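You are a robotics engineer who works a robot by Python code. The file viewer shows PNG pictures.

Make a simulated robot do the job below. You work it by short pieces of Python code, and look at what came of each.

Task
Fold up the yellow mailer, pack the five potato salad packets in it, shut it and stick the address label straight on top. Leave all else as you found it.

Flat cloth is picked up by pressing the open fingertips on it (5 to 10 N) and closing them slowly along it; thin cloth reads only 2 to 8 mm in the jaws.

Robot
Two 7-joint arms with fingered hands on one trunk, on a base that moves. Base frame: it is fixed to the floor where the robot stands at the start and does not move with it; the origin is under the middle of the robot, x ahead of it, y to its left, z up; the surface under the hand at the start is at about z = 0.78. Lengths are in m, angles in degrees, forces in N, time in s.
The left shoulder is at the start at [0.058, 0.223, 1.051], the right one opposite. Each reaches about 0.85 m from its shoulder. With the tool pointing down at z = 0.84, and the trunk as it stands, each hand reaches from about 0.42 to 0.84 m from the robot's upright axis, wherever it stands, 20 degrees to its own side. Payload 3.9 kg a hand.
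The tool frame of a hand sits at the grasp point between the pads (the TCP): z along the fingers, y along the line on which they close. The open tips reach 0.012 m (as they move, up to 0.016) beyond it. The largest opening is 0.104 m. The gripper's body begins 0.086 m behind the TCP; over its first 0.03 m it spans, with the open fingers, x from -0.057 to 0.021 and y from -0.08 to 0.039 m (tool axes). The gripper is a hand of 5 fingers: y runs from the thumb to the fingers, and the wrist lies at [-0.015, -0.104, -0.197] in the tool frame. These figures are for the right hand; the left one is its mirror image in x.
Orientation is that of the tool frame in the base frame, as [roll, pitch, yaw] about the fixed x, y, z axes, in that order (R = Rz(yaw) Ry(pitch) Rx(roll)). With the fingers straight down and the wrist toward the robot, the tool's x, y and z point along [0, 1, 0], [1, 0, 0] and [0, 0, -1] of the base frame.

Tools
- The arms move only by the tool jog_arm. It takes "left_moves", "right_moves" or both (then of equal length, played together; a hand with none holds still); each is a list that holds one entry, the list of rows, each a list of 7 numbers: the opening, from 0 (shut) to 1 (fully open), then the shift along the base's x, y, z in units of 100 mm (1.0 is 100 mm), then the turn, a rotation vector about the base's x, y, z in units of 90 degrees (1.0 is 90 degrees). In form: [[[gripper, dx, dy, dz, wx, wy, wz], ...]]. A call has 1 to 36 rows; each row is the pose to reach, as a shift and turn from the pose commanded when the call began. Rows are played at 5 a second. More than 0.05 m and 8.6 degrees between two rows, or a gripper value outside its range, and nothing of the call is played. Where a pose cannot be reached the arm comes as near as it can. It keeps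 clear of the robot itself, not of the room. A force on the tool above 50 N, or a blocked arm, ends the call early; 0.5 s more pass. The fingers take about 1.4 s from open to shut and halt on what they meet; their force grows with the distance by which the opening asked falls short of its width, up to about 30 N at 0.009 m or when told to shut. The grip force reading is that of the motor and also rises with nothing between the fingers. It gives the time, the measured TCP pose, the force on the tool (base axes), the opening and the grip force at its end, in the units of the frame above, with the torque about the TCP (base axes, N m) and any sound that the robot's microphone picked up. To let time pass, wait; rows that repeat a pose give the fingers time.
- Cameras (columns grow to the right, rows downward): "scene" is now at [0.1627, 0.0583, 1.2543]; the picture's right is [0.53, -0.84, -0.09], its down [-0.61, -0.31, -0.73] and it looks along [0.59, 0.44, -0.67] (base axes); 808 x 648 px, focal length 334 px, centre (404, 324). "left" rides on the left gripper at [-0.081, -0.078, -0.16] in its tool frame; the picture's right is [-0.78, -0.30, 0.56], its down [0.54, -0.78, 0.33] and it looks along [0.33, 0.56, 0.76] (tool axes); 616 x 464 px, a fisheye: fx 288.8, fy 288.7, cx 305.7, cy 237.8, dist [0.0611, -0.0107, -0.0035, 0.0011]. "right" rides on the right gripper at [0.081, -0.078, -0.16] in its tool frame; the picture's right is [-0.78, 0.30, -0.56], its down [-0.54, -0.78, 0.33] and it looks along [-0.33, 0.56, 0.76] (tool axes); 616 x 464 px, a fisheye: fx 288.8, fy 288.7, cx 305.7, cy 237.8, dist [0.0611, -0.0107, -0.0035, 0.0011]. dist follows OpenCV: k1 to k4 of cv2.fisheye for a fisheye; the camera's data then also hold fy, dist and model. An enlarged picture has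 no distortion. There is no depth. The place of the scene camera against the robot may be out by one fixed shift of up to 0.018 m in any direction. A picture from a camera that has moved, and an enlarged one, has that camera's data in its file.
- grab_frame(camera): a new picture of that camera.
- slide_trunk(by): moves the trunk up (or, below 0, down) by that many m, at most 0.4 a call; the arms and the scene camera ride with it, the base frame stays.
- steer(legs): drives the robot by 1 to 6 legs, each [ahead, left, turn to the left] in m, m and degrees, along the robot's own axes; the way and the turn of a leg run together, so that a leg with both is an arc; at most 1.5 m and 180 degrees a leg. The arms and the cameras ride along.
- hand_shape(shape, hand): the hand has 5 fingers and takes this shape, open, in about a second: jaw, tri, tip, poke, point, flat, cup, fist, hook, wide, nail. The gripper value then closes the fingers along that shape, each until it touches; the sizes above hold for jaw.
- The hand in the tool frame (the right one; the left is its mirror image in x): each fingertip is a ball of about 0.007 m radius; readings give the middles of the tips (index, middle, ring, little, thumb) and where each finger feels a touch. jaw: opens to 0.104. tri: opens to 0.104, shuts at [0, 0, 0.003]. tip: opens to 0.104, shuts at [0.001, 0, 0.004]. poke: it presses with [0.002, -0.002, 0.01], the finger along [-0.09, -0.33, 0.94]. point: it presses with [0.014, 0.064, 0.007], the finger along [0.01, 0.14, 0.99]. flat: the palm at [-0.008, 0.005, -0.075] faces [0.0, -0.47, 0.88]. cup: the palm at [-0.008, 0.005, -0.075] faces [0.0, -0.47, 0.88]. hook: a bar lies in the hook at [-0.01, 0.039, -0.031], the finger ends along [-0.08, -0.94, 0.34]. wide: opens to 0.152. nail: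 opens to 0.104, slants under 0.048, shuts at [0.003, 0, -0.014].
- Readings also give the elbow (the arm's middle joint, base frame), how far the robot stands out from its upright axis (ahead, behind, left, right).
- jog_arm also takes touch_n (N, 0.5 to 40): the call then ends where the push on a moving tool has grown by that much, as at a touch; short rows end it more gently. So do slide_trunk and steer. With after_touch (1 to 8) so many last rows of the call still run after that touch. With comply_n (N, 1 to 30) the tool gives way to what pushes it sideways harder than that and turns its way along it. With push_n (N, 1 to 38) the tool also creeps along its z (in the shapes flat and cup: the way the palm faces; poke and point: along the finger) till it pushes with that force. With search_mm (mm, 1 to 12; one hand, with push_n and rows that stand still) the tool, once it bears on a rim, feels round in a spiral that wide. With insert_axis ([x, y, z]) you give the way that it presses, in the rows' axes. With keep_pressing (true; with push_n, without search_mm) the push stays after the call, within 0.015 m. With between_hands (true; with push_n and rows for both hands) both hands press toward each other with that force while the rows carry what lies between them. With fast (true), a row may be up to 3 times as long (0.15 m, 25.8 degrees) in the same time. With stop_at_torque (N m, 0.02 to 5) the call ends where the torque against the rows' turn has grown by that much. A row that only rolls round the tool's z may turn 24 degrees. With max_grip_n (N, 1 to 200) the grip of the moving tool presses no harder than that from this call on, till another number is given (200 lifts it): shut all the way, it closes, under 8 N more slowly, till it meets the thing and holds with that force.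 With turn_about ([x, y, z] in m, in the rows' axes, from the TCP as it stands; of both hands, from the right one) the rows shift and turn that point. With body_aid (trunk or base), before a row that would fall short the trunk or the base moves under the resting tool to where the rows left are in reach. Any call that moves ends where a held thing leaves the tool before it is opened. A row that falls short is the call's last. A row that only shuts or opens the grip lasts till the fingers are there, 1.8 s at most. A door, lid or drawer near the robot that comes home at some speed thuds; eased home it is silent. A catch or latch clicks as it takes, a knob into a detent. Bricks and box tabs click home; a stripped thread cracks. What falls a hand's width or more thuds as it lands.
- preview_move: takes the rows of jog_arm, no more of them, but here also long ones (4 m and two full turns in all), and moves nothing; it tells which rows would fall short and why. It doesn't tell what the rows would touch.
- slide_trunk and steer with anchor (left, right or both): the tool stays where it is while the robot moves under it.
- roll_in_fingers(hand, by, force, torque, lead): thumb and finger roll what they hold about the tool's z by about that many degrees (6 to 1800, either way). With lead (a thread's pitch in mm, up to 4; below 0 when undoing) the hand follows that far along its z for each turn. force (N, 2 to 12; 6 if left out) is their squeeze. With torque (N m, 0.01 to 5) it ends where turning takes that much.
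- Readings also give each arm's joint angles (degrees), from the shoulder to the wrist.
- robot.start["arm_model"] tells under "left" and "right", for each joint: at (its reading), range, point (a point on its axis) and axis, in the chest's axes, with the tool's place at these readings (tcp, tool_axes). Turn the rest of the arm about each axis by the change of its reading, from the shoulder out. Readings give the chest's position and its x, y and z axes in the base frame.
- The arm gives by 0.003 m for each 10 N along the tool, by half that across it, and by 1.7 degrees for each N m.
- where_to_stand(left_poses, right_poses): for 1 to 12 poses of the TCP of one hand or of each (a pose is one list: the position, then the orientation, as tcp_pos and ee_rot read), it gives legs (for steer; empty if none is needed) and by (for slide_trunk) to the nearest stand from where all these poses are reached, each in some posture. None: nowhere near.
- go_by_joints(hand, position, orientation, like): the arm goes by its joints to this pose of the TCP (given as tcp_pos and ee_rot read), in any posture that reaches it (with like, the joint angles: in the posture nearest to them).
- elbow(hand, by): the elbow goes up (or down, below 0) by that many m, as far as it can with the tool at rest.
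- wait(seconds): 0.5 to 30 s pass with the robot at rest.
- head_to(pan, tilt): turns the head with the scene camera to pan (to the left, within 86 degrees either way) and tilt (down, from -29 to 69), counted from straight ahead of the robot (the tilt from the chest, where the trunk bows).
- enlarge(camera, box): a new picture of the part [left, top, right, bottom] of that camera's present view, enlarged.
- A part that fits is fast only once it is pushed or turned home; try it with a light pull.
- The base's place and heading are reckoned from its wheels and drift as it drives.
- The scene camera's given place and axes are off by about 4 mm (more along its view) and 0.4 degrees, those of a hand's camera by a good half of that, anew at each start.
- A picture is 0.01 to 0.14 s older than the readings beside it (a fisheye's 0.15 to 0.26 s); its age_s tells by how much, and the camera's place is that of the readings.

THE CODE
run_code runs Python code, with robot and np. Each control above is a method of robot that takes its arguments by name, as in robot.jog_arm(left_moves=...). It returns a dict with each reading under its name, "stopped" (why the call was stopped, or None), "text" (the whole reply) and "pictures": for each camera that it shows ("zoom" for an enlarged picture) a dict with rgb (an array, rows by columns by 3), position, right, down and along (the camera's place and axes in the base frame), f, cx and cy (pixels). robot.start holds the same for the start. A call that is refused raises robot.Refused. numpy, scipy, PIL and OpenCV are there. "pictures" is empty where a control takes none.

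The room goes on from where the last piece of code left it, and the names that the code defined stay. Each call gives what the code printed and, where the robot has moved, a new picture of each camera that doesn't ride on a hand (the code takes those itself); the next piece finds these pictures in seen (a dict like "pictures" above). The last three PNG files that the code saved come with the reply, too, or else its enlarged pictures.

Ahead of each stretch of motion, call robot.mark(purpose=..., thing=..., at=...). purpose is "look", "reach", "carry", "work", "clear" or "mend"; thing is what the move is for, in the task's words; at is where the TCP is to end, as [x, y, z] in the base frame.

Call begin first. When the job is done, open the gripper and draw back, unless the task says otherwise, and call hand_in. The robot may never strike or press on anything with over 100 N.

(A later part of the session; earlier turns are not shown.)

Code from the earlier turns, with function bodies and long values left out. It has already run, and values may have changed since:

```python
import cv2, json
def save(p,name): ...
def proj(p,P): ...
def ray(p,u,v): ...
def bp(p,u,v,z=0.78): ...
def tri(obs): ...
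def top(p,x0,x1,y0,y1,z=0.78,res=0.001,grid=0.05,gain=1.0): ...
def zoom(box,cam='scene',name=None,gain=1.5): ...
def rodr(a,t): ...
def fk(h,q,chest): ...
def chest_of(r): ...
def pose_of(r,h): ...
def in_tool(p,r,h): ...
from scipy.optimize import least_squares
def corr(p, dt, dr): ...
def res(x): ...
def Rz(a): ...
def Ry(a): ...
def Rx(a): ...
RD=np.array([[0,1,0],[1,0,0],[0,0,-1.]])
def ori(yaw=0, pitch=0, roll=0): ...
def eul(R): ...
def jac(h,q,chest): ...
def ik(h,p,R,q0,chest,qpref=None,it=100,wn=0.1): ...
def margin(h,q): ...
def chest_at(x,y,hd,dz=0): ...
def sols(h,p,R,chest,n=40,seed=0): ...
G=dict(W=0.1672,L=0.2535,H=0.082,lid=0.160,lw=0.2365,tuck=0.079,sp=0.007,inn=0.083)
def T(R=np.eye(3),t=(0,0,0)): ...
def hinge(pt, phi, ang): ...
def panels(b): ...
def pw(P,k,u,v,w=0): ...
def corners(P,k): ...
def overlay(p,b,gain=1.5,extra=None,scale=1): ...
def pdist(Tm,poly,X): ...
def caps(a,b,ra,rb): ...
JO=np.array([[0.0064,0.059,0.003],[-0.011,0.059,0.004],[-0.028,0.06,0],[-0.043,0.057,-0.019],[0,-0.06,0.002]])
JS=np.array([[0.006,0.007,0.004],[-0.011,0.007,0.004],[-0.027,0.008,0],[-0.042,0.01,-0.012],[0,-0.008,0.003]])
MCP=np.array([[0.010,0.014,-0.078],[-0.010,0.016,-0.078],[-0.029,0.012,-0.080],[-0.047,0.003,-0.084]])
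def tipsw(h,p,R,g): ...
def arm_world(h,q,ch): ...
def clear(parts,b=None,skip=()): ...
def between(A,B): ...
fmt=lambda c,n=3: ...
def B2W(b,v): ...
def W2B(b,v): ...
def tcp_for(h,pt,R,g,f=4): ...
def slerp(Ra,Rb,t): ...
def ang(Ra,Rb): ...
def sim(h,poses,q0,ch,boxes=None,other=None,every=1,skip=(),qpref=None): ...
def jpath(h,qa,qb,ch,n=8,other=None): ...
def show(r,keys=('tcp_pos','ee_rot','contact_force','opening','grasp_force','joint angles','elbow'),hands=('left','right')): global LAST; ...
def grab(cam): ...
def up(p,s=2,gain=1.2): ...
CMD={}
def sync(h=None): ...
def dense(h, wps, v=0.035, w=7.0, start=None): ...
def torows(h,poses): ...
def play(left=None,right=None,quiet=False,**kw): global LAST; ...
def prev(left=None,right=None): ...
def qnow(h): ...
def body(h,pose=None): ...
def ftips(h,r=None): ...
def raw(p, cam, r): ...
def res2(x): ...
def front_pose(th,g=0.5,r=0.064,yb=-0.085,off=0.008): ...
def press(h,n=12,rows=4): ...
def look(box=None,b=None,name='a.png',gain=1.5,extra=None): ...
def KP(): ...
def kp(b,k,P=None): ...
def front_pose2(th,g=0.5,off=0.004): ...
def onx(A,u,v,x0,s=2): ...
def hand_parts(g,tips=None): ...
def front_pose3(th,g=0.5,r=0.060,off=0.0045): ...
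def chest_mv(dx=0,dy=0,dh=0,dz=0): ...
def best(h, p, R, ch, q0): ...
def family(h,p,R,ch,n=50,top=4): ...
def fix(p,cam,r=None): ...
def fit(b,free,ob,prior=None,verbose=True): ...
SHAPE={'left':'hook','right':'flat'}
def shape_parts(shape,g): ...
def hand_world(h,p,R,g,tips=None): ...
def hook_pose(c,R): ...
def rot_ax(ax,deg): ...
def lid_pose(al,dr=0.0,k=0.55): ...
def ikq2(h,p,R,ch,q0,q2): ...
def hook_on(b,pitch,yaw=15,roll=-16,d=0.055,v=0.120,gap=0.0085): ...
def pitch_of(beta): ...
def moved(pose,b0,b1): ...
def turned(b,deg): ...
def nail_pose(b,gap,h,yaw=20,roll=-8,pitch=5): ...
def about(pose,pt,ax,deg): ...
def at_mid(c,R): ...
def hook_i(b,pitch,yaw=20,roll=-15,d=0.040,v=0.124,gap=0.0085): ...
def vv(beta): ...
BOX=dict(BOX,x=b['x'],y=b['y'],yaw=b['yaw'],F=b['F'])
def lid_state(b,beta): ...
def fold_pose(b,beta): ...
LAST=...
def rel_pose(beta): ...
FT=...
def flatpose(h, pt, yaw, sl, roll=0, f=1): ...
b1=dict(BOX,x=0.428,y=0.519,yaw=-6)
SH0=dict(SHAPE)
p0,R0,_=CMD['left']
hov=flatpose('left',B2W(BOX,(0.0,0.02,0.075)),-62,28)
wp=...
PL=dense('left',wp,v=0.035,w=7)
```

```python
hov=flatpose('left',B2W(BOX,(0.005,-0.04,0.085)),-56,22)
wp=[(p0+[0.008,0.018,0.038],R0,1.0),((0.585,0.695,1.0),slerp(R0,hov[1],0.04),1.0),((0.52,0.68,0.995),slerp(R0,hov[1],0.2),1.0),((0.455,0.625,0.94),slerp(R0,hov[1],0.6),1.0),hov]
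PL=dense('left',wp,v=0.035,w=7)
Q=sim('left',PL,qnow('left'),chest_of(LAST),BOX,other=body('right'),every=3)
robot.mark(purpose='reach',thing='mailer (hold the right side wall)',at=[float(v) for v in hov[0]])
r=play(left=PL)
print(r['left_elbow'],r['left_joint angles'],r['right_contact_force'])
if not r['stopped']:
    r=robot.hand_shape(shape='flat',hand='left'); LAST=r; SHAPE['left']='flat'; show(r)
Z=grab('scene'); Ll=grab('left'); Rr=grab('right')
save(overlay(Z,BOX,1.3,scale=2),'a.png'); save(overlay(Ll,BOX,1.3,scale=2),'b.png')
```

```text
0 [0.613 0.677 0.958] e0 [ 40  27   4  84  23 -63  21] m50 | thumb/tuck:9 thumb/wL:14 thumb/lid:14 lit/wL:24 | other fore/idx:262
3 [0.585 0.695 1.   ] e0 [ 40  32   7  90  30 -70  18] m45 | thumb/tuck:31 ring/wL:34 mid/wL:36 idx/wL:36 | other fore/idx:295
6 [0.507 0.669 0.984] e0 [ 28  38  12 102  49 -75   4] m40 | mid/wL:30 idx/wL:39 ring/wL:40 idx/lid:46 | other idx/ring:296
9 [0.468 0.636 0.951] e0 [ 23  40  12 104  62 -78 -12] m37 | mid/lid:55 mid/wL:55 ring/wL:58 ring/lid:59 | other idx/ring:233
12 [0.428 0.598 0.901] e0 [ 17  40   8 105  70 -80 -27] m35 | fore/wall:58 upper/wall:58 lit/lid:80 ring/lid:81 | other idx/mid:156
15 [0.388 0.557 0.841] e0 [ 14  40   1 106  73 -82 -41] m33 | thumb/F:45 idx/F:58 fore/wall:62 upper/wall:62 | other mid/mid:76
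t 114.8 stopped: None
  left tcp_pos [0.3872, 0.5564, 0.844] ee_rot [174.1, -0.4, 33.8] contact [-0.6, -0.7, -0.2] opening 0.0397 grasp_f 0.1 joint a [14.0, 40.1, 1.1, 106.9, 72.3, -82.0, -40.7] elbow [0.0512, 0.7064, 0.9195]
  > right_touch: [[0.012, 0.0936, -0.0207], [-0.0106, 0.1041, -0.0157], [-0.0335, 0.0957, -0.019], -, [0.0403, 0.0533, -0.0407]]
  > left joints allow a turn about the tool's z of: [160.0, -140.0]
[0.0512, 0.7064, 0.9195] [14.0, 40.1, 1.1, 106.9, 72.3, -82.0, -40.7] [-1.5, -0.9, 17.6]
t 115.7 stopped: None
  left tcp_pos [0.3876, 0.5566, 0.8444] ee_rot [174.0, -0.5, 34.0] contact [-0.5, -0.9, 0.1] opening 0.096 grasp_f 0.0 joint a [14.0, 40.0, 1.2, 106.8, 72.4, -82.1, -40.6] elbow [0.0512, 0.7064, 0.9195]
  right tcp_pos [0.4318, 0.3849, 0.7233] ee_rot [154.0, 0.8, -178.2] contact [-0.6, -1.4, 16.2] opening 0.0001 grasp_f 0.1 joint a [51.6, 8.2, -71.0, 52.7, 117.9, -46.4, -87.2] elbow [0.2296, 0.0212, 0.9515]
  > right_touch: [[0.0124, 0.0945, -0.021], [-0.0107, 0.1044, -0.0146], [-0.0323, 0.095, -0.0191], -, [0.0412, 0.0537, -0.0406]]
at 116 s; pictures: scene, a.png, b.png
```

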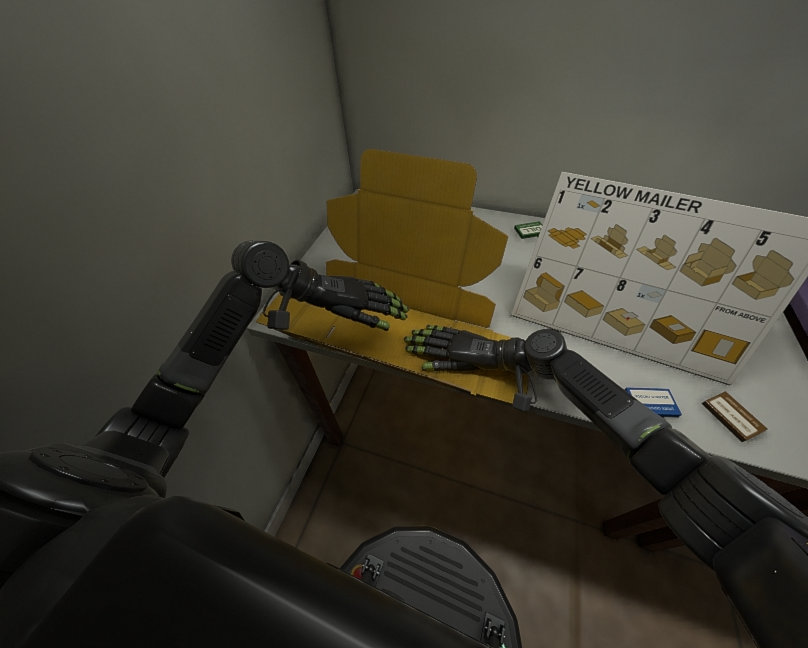

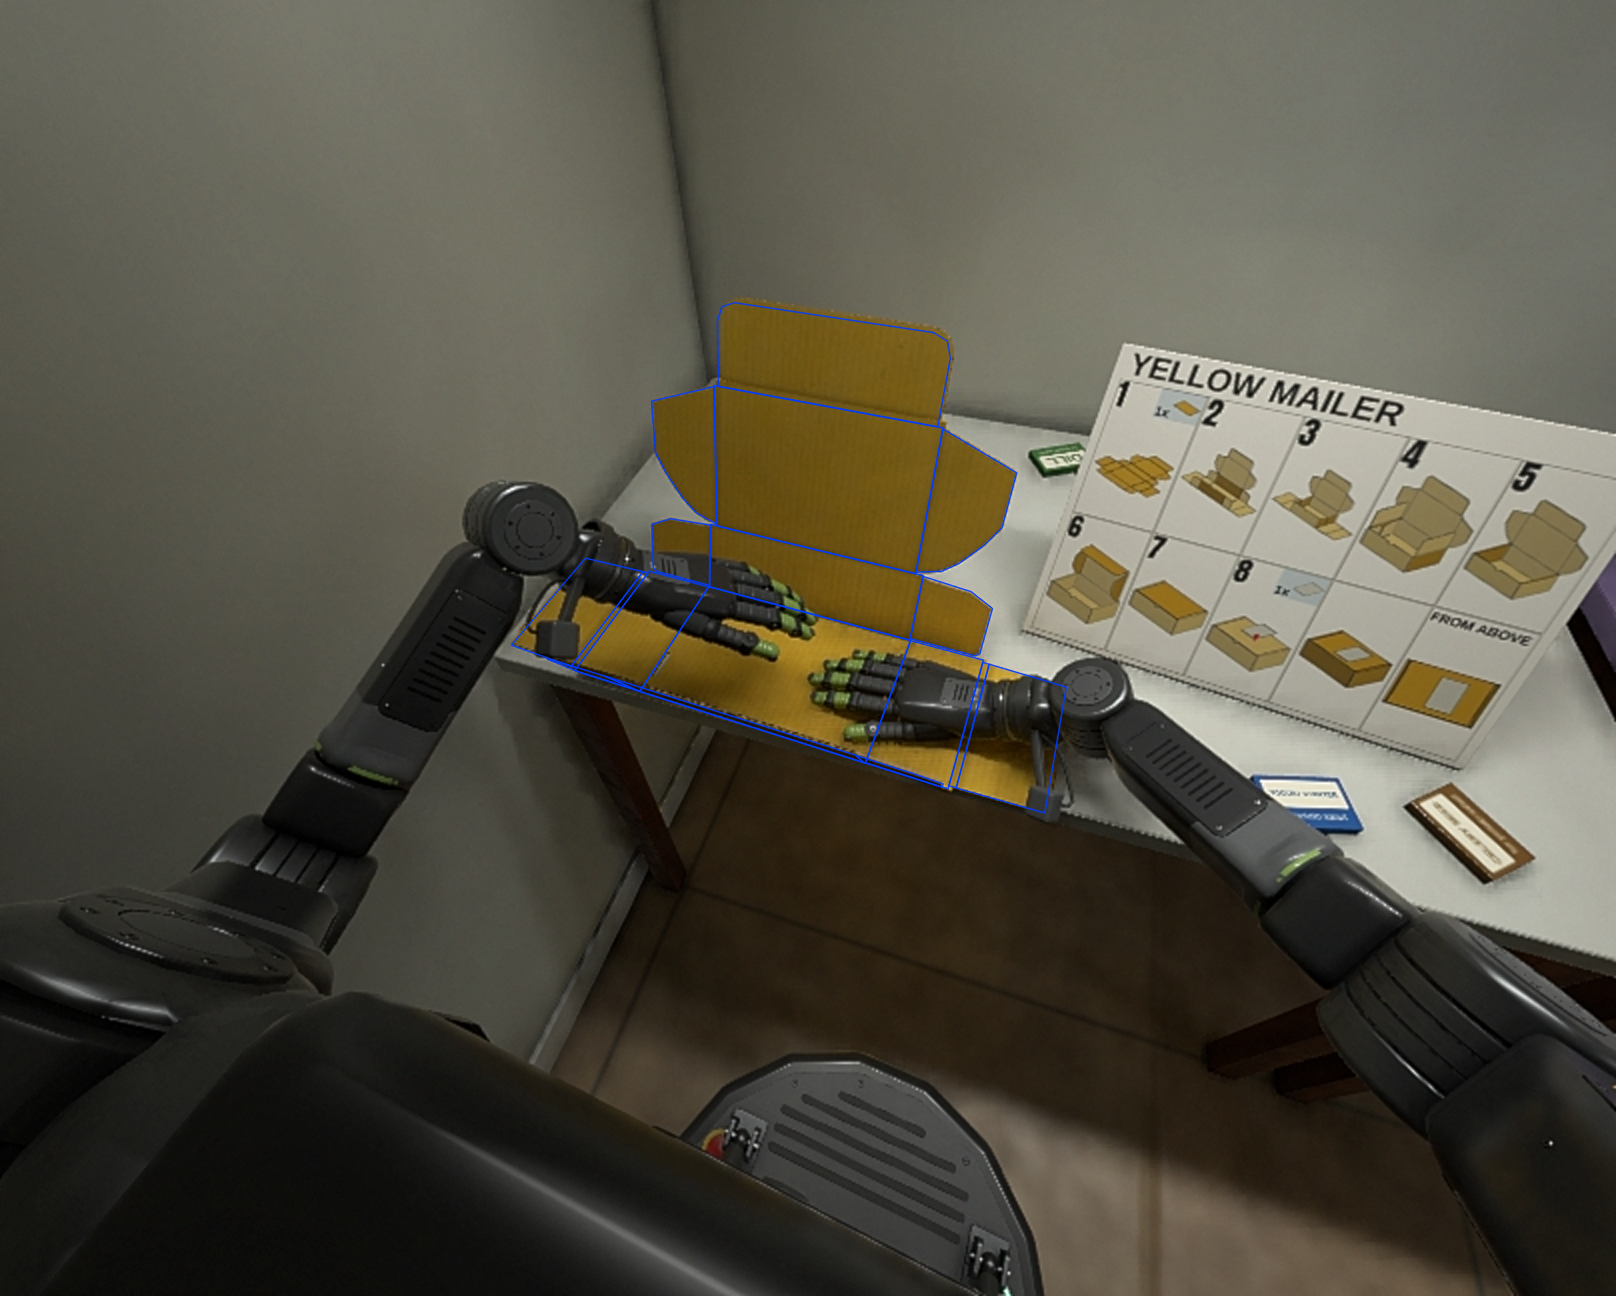

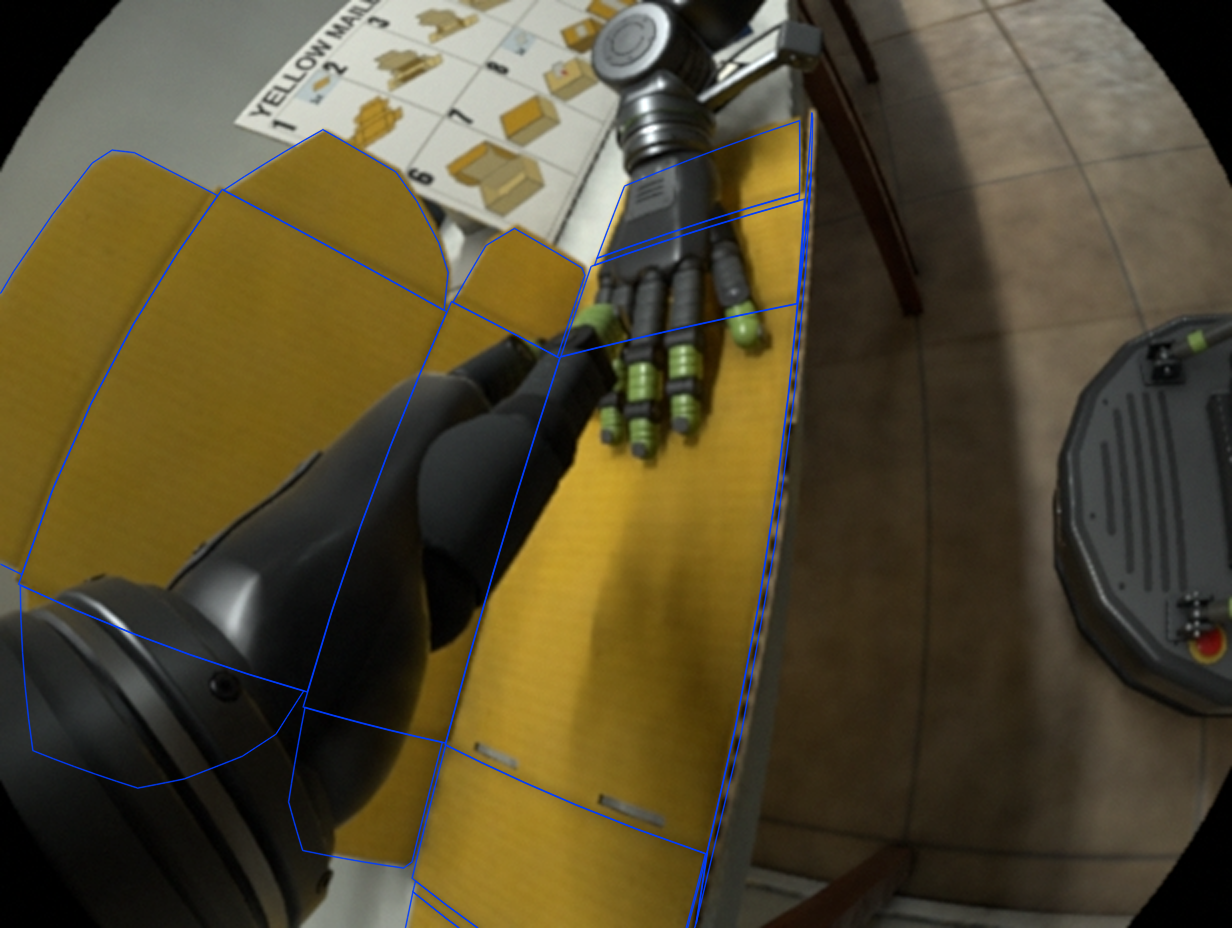

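```python
print(LAST['right_shape'],LAST['right_opening'],LAST.get('right_still pressing with'))
sync('right'); ps=CMD['right']; piv=B2W(BOX,(0,-0.075,0))
PR=[]
for k in np.linspace(0,1,6)[1:]:
    p,R,g=about(ps,piv,[0,0,1],-5.5*k); PR.append((p+np.array([-0.028*k,0,0]),R,1.0))
robot.mark(purpose='carry',thing='mailer (side flap over the table edge)',at=[float(v) for v in PR[-1][0]])
r=play(right=PR,push_n=10)
Z=grab('scene'); Ll=grab('left'); Rr=grab('right')
b1=dict(BOX,x=0.428,y=0.519,yaw=-5.5)
save(overlay(Z,b1,1.3,scale=2)[250:900,450:1250],'a.png'); save(overlay(Ll,b1,1.3,scale=2),'b.png')
```

```text
flat 0.0001 17
  [right off target by 5.0 mm 1.5 deg -> resync]
t 117.2 stopped: None
  right tcp_pos [0.4024, 0.3843, 0.7244] ee_rot [154.9, 0.6, 175.1] contact [4.3, -2.1, 9.2] opening 0.0961 grasp_f 0.1 joint a [49.6, 15.5, -76.6, 69.9, 109.5, -32.0, -70.8] elbow [0.2172, -0.0198, 0.9436]
  > right_touch: [[0.012, 0.0941, -0.0194], [-0.0136, 0.103, -0.0153], [-0.0321, 0.0949, -0.0189], -, -]
  > right joints allow a turn about the tool's z of: [10.0, -80.0]
at 117 s; pictures: scene, a.png, b.png
```

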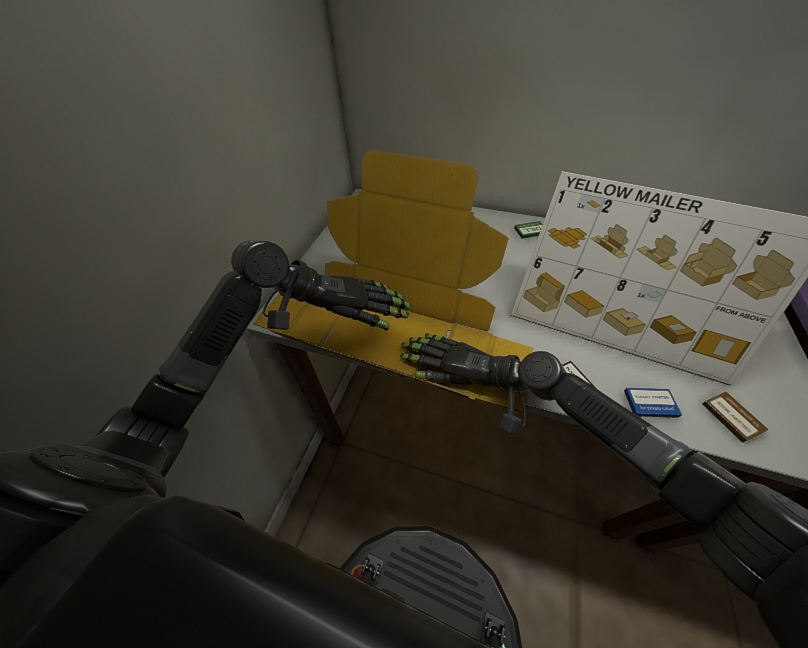

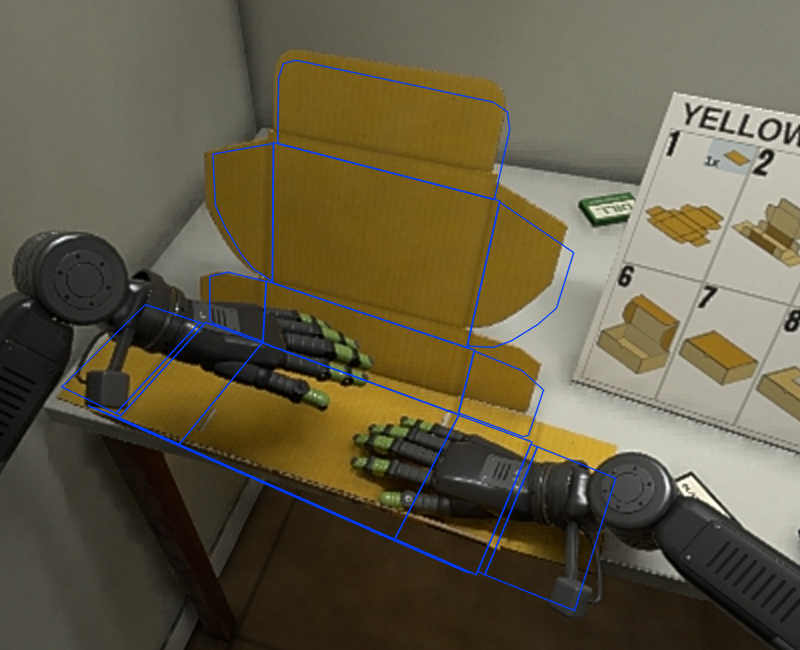

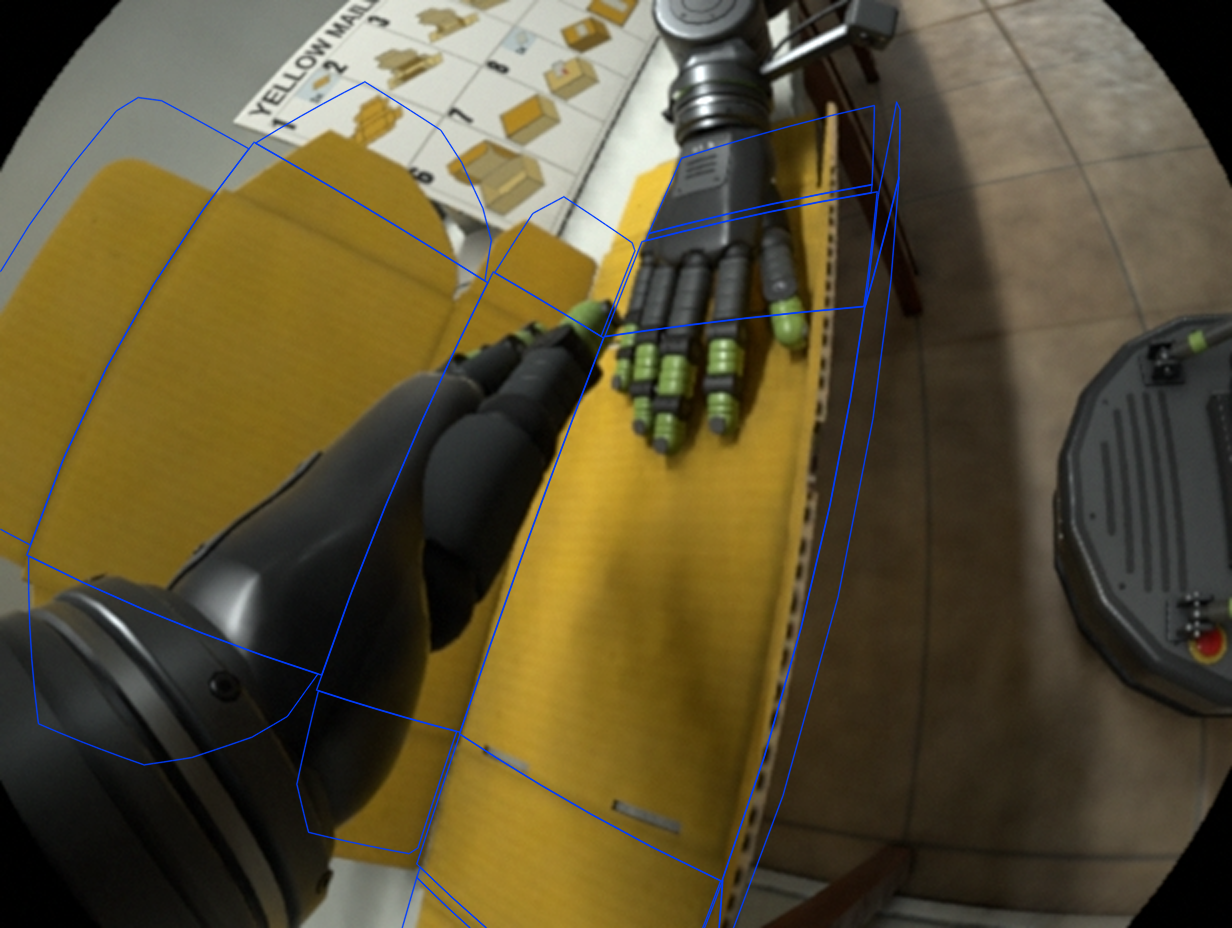

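```python
def ymask(p):
    im=cv2.GaussianBlur(p['rgb'],(0,0),0.7).astype(float); R_,G_,B_=im[...,0],im[...,1],im[...,2]
    return ((B_<0.5*G_)&(G_<0.9*R_)&(G_>0.62*R_)&(R_>35)).astype(np.uint8)
def rays(p,uv):
    try:
        d=np.array(ray(p,uv[:,0],uv[:,1]))
        if d.shape==(len(uv),3): return d/np.linalg.norm(d,axis=1)[:,None]
    except Exception: pass
    d=np.array([ray(p,u,v) for u,v in uv]); return d/np.linalg.norm(d,axis=1)[:,None]
def robot_spheres():
    out=[]
    for h in ('left','right'):
        p,R=pose_of(LAST,h); out+=list(body(h,(p,R,CMD[h][2])).values())
        out.append(np.c_[ftips(h),np.full(5,0.009)])
    return np.vstack(out)
def outline(p,S=None,pad=0.006,step=3):
    m=ymask(p); m=cv2.morphologyEx(m,cv2.MORPH_OPEN,np.ones((3,3),np.uint8))
    cs,_=cv2.findContours(m,cv2.RETR_LIST,cv2.CHAIN_APPROX_NONE); H_,W_=m.shape
    cs=[c[:,0,:] for c in cs if len(c)>40]
    if not cs: return np.zeros((0,2)),np.zeros((0,3))
    uv=np.vstack([c[::step] for c in cs]).astype(float)
    dark=cv2.dilate((p['rgb'].max(2)<14).astype(np.uint8),np.ones((9,9),np.uint8))
    k=(uv[:,0]>2)&(uv[:,1]>2)&(uv[:,0]<W_-3)&(uv[:,1]<H_-3)&(dark[uv[:,1].astype(int),uv[:,0].astype(int)]==0); uv=uv[k]
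    D=rays(p,uv); S=robot_spheres() if S is None else S; C=S[:,:3]-p['position']; ok=np.linalg.norm(C,axis=1)>S[:,3]+0.012; C=C[ok]; r_=S[ok,3]
    t=D@C.T; d=np.sqrt(np.maximum(0,(C**2).sum(1)[None]-t**2)); hit=((d<r_[None]+pad)&(t>0)).any(1)
    return uv[~hit],D[~hit]
def sil_d(P,o,D):
    best=np.full(len(D),9.)
    for k in P:
        c=corners(P,k)-o; n=P[k][0][:3,2]; c2=np.roll(c,-1,0); N=np.cross(c,c2); N/=np.linalg.norm(N,axis=1)[:,None]+1e-12
        m=c.mean(0); N*=-np.sign(N@m+1e-15)[:,None]
        rg=np.linalg.norm((c+c2)/2,axis=1); d=((D@N.T)*rg[None]-0.0015*np.abs(N@n)[None]).max(1)
        mu=m/np.linalg.norm(m); cone=np.arccos(np.clip((c@mu)/np.linalg.norm(c,axis=1),-1,1)).max()
        d=np.maximum(d,(np.arccos(np.clip(D@mu,-1,1))-cone)*np.linalg.norm(m)-0.001)
        best=np.minimum(best,d)
    return best
def sfit(b,free,pics,prior=None,gate=0.03,verbose=True):
    b=dict(b); sc=lambda k:0.001 if k in 'xyz' else 1.0; S=robot_spheres(); obs=[]
    for p in pics:
        uv,D=outline(p,S); d=sil_d(panels(b),p['position'],D); k=np.abs(d)<gate; obs.append((p,uv[k],D[k]))
    x0=np.array([b.get(k,0)/sc(k) for k in free]); x=x0.copy()
    def f(x):
        P=panels(dict(b,**{k:v*sc(k) for k,v in zip(free,x)}))
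        return np.concatenate([sil_d(P,p['position'],D)*1000+0.4 for p,uv,D in obs]+[(x-x0)/np.array([(prior or {}).get(k,30) for k in free])*3])
    for fs in (6,2,1.2):
        s_=least_squares(f,x,loss='cauchy',f_scale=fs,diff_step=None,x_scale=1.0); x=s_.x
    out=dict(b,**{k:round(float(v*sc(k)),4 if k in 'xyz' else 1) for k,v in zip(free,x)})
    if verbose:
        e=np.abs(s_.fun[:-len(free)]); sd=np.sqrt(np.diag(np.linalg.pinv(s_.jac.T@s_.jac)))*4
        print('sfit',{k:'%s±%.1f'%(out[k],d_) for k,d_ in zip(free,sd)},'n',[len(o[1]) for o in obs],'med %.1f'%np.median(e),'in2mm %.0f%%'%(100*(e<2).mean()))
    return out
b=sfit(dict(BOX,x=0.443,yaw=-0.5),['x','y','yaw','F','B','lid'],[Z,Ll,Rr])
save(np.hstack([overlay(Z,b,1.3,scale=2)[280:880,450:1200],cv2.resize(overlay(Rr,b,1.3,scale=2),(797,600))]),'a.png')
```

```text
sfit {'x': '0.4371±0.7', 'y': '0.5169±1.1', 'yaw': '0.2±0.2', 'F': '68.0±0.5', 'B': '65.7±1.3', 'lid': '6.1±1.9'} n [274, 358, 304] med 2.2 in2mm 48%
at 117 s; pictures: a.png
```

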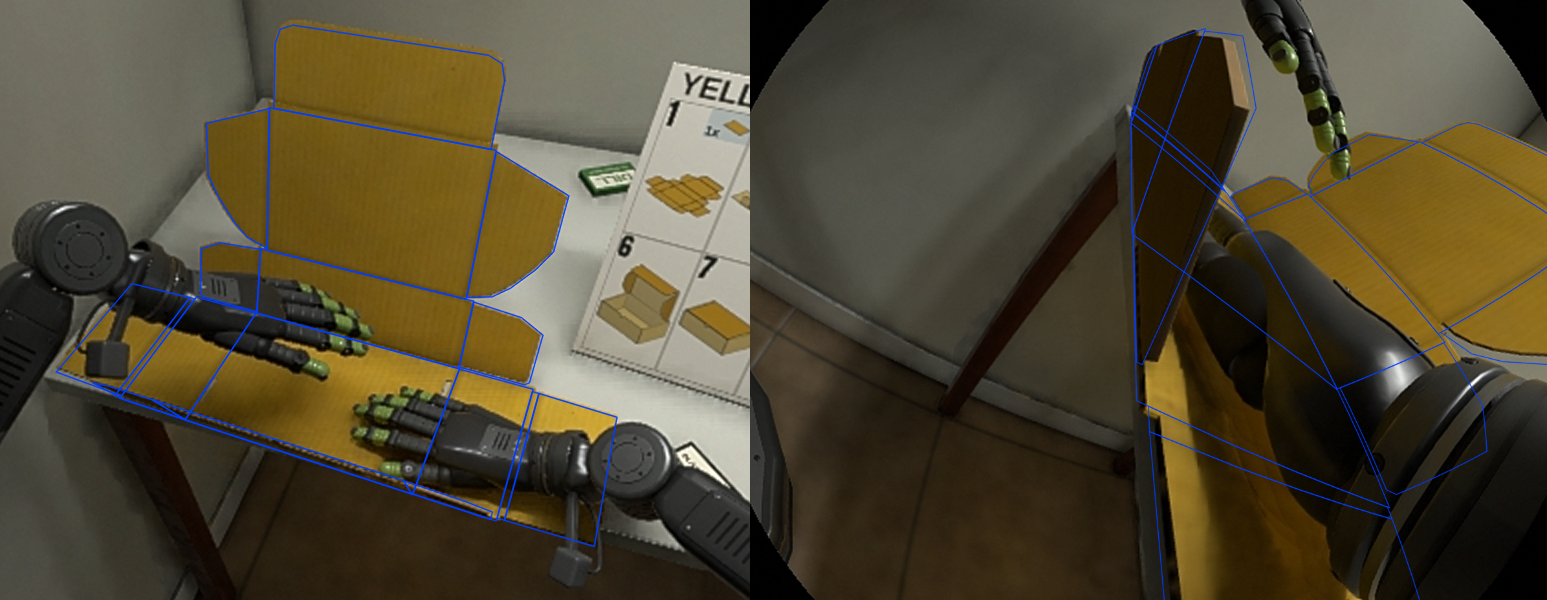

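```python
def dbg(p,b,scale=1,gain=1.3):
    im=overlay(p,b,gain,scale=scale); uv,D=outline(p); d=sil_d(panels(b),p['position'],D)
    for (u,v),e in zip(uv,d):
        cv2.circle(im,(int((u+.5)*scale),int((v+.5)*scale)),1,(0,255,0) if abs(e)<0.002 else (255,0,0),-1)
    return im
save(np.hstack([dbg(Z,b,2)[280:880,450:1200],cv2.resize(dbg(Ll,b,2),(797,600))]),'a.png')
for nm,p,pts in (('Z',Z,[(420,240),(400,340),(400,450),(470,310),(330,400)]),('L',Ll,[(100,180),(330,320),(250,400),(470,300),(520,60),(425,95)]),('R',Rr,[(350,100),(560,180),(350,400),(200,230),(150,400)])):
    print(nm,[p['rgb'][v-1:v+2,u-1:u+2].reshape(-1,3).mean(0).round().tolist() for u,v in pts])
```

```text
Z [[89.0, 69.0, 18.0], [113.0, 88.0, 24.0], [32.0, 23.0, 11.0], [100.0, 75.0, 16.0], [31.0, 29.0, 21.0]]
L [[100.0, 80.0, 23.0], [84.0, 66.0, 13.0], [127.0, 103.0, 32.0], [43.0, 34.0, 20.0], [108.0, 100.0, 87.0], [31.0, 25.0, 18.0]]
R [[26.0, 17.0, 1.0], [107.0, 82.0, 21.0], [88.0, 70.0, 21.0], [29.0, 23.0, 18.0], [36.0, 27.0, 13.0]]
at 117 s; pictures: a.png
```

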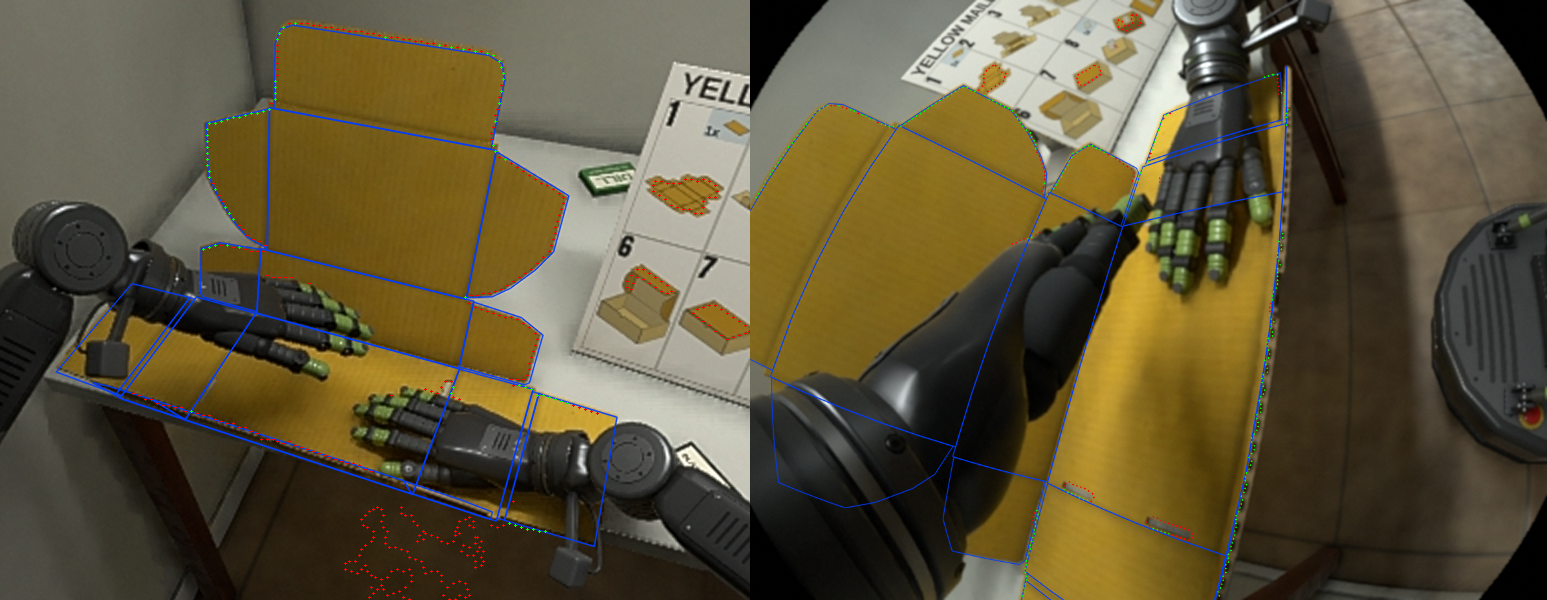

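```python
from scipy.ndimage import map_coordinates
def ymask(p):
    im=cv2.GaussianBlur(p['rgb'].astype(np.float32),(0,0),0.8); R_,G_,B_=im[...,0],im[...,1],im[...,2]
    return ((((B_<0.45*G_)&(R_>55))|((B_<0.25*G_)&(R_>16)))&(G_<0.9*R_)&(G_>0.58*R_)).astype(np.uint8)
def outline(p,S=None,pad=0.007,step=3):
    m=ymask(p); m=cv2.morphologyEx(m,cv2.MORPH_OPEN,np.ones((3,3),np.uint8)); m=cv2.morphologyEx(m,cv2.MORPH_CLOSE,np.ones((5,5),np.uint8))
    cs,_=cv2.findContours(m,cv2.RETR_LIST,cv2.CHAIN_APPROX_NONE); H_,W_=m.shape
    cs=[c[:,0,:] for c in cs if len(c)>110]
    if not cs: return np.zeros((0,2)),np.zeros((0,3))
    uv=np.vstack([c[::step] for c in cs]).astype(float)
    k=(uv[:,0]>5)&(uv[:,1]>5)&(uv[:,0]<W_-6)&(uv[:,1]<H_-6)
    if p.get('model')=='fisheye': k&=np.hypot(uv[:,0]-p['cx'],uv[:,1]-p['cy'])<315
    uv=uv[k]; mb=cv2.GaussianBlur(m.astype(np.float32),(0,0),2); gy,gx=np.gradient(mb); iu,iv=uv[:,0].astype(int),uv[:,1].astype(int)
    N=-np.c_[gx[iv,iu],gy[iv,iu]]; N/=np.linalg.norm(N,axis=1)[:,None]+1e-9
    ts=np.arange(-2.5,4.01,0.25); X=uv[:,None,:]+ts[None,:,None]*N[:,None,:]; im=cv2.GaussianBlur(p['rgb'].astype(np.float32),(0,0),0.6)
    prof=np.stack([map_coordinates(im[...,c],[X[...,1],X[...,0]],order=1,mode='nearest') for c in range(3)],-1)
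    g=np.linalg.norm(prof[:,4:]-prof[:,:-4],axis=2); w=np.maximum(0,g-0.7*g.max(1)[:,None]); t=(w*ts[2:-2]).sum(1)/(w.sum(1)+1e-9)
    uv=uv+t[:,None]*N
    D=rays(p,uv); S=robot_spheres() if S is None else S; C=S[:,:3]-p['position']; ok=np.linalg.norm(C,axis=1)>S[:,3]+0.012; C=C[ok]; r_=S[ok,3]
    t=D@C.T; d=np.sqrt(np.maximum(0,(C**2).sum(1)[None]-t**2)); hit=((d<r_[None]+pad)&(t>0)).any(1)
    return uv[~hit],D[~hit]
def sfit(b,free,pics,prior=None,gate=0.03,verbose=True):
    b=dict(b); sc=lambda k:0.001 if k in 'xyz' or k[:2]=='G_' else 1.0; S=robot_spheres(); obs=[]; G0=dict(G)
    for k in free:
        if k[:2]=='G_': b[k]=G[k[2:]]
    for p in pics:
        uv,D=outline(p,S)
        if len(uv)==0: continue
        d=sil_d(panels(b),p['position'],D); k=np.abs(d)<gate; obs.append((p,uv[k],D[k]))
    x0=np.array([b.get(k,0)/sc(k) for k in free]); x=x0.copy()
    def f(x):
        for k,v in zip(free,x):
            if k[:2]=='G_': G[k[2:]]=v*0.001
        P=panels(dict(b,**{k:v*sc(k) for k,v in zip(free,x)}))
        return np.concatenate([sil_d(P,p['position'],D)*1000 for p,uv,D in obs]+[(x-x0)/np.array([(prior or {}).get(k,30) for k in free])*3])
    for fs in (6,2,1.2):
        s_=least_squares(f,x,loss='cauchy',f_scale=fs,x_scale=1.0,max_nfev=40); x=s_.x
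    G.update(G0)
    out=dict(b,**{k:round(float(v*sc(k)),4 if sc(k)<1 else 1) for k,v in zip(free,x)})
    if verbose:
        e=np.abs(s_.fun[:-len(free)]); sd=np.sqrt(np.diag(np.linalg.pinv(s_.jac.T@s_.jac)))*4
        print('sfit',{k:'%s±%.1f'%(out[k],d_) for k,d_ in zip(free,sd)},'n',[len(o[1]) for o in obs],'med %.1f'%np.median(e),'in2mm %.0f%%'%(100*(e<2).mean()))
    return {k:v for k,v in out.items() if k[:2]!='G_'}
b=sfit(b,['x','y','yaw','F','B','lid','G_tuck','G_lid','G_lw','G_inn'],[Z,Ll,Rr])
b=sfit(b,['x','y','yaw','F','B','lid'],[Z,Ll,Rr])
save(np.hstack([dbg(Z,b,2)[280:880,450:1200],cv2.resize(dbg(Rr,b,2),(797,600))]),'a.png')
```

```text
sfit {'x': '0.4446±1.2', 'y': '0.5204±1.1', 'yaw': '-0.6±0.3', 'F': '63.2±1.0', 'B': '75.1±1.6', 'lid': '-5.3±2.0', 'G_tuck': '0.076±3.4', 'G_lid': '0.1594±3.3', 'G_lw': '0.2343±1.7', 'G_inn': '0.0856±4.7'} n [228, 272, 230] med 1.0 in2mm 73%
sfit {'x': '0.4453±0.8', 'y': '0.5209±0.9', 'yaw': '-0.7±0.2', 'F': '62.6±0.8', 'B': '75.3±1.3', 'lid': '-5.1±1.7'} n [228, 275, 230] med 1.1 in2mm 75%
at 117 s; pictures: a.png
```

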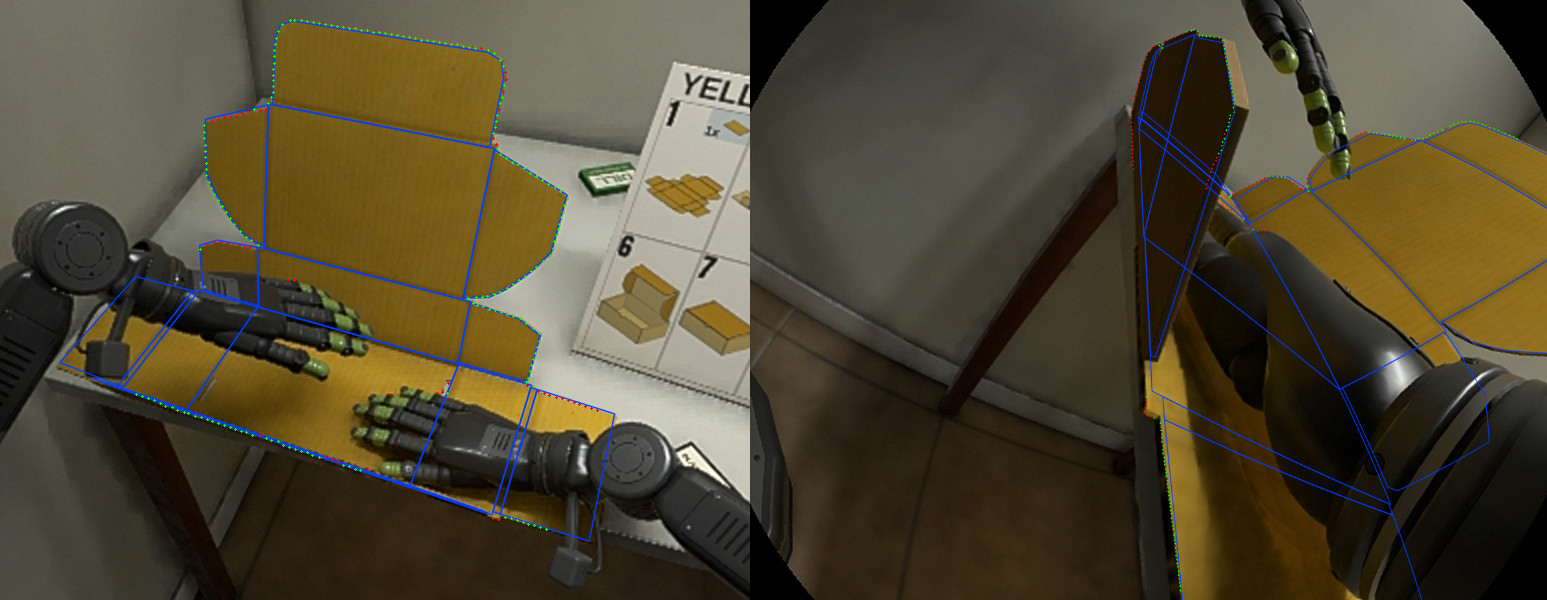

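```python
BOX=dict(b,B=72.5,lid=-1)
ft=ftips('right'); print(np.round([W2B(BOX,t) for t in ft],4))
print(fmt(clear(body('right'),BOX,skip=('base','oR','iR','sR','table')),4))
ps=CMD['right']; th=ft[4]
P_=panels(BOX); Tm=P_['F'][0]; gap=(th-Tm[:3,3])@Tm[:3,2]; print('thumb centre above wall plane',gap)
# after the lift the thumb is 6 mm higher; horizontal gap to the leaning wall
hg=(gap+0.004*np.cos(np.radians(63))-0.0015-0.008)/np.sin(np.radians(63)); print('horizontal gap',hg)
dx=-(0.0265+hg)
PR=[(ps[0]+[0,0,0.012],ps[1],1.0)]
for k in np.linspace(0,1,7)[1:]:
    p,R,g=about(PR[0],th,[0,0,1],-4*k); PR.append((p+np.array([dx*k,0,0]),R,1.0))
robot.mark(purpose='carry',thing='mailer (side flap over the table edge)',at=[float(v) for v in PR[-1][0]])
r=play(right=PR)
Z=grab('scene'); Ll=grab('left'); Rr=grab('right')
b=sfit(dict(BOX,x=0.43,yaw=-5),['x','y','yaw','F','B','lid'],[Z,Ll,Rr],prior={'lid':3})
save(np.hstack([dbg(Z,b,2)[280:880,450:1200],cv2.resize(dbg(Ll,b,2),(797,600))]),'a.png')
print(np.round([W2B(b,t) for t in ftips('right')],4))
```

```text
[[-0.0486 -0.0596  0.0051]
 [-0.0214 -0.0507  0.0056]
 [-0.0031 -0.0615  0.0054]
 [ 0.0168 -0.0879  0.0068]
 [-0.0787 -0.103   0.0074]]
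thumb/FR:-12 thumb/F:-9 idx/FR:23 idx/F:23
thumb centre above wall plane 0.0074346814870773865
horizontal gap -0.0002798593581473139
t 119.2 stopped: None
  right tcp_pos [0.3702, 0.382, 0.7294] ee_rot [156.4, 0.3, 172.2] contact [-0.5, 0.4, -0.2] opening 0.0 grasp_f 0.1 joint a [53.3, 20.8, -86.7, 82.1, 98.9, -21.1, -51.7] elbow [0.2221, -0.0491, 0.9598]
  > right_touch: [-, -, -, -, [0.0495, 0.0576, -0.0388]]
  > right joints allow a turn about the tool's z of: [0.0, -150.0]
sfit {'x': '0.4206±0.7', 'y': '0.512±0.9', 'yaw': '-4.8±0.2', 'F': '66.2±0.6', 'B': '68.9±1.2', 'lid': '-0.5±1.6'} n [229, 309, 250] med 0.8 in2mm 74%
[[-0.0479 -0.0548  0.0081]
 [-0.0228 -0.0456  0.006 ]
 [-0.0029 -0.0562  0.0072]
 [ 0.0181 -0.0817  0.0101]
 [-0.0795 -0.0986  0.0111]]
at 119 s; pictures: scene, a.png
```

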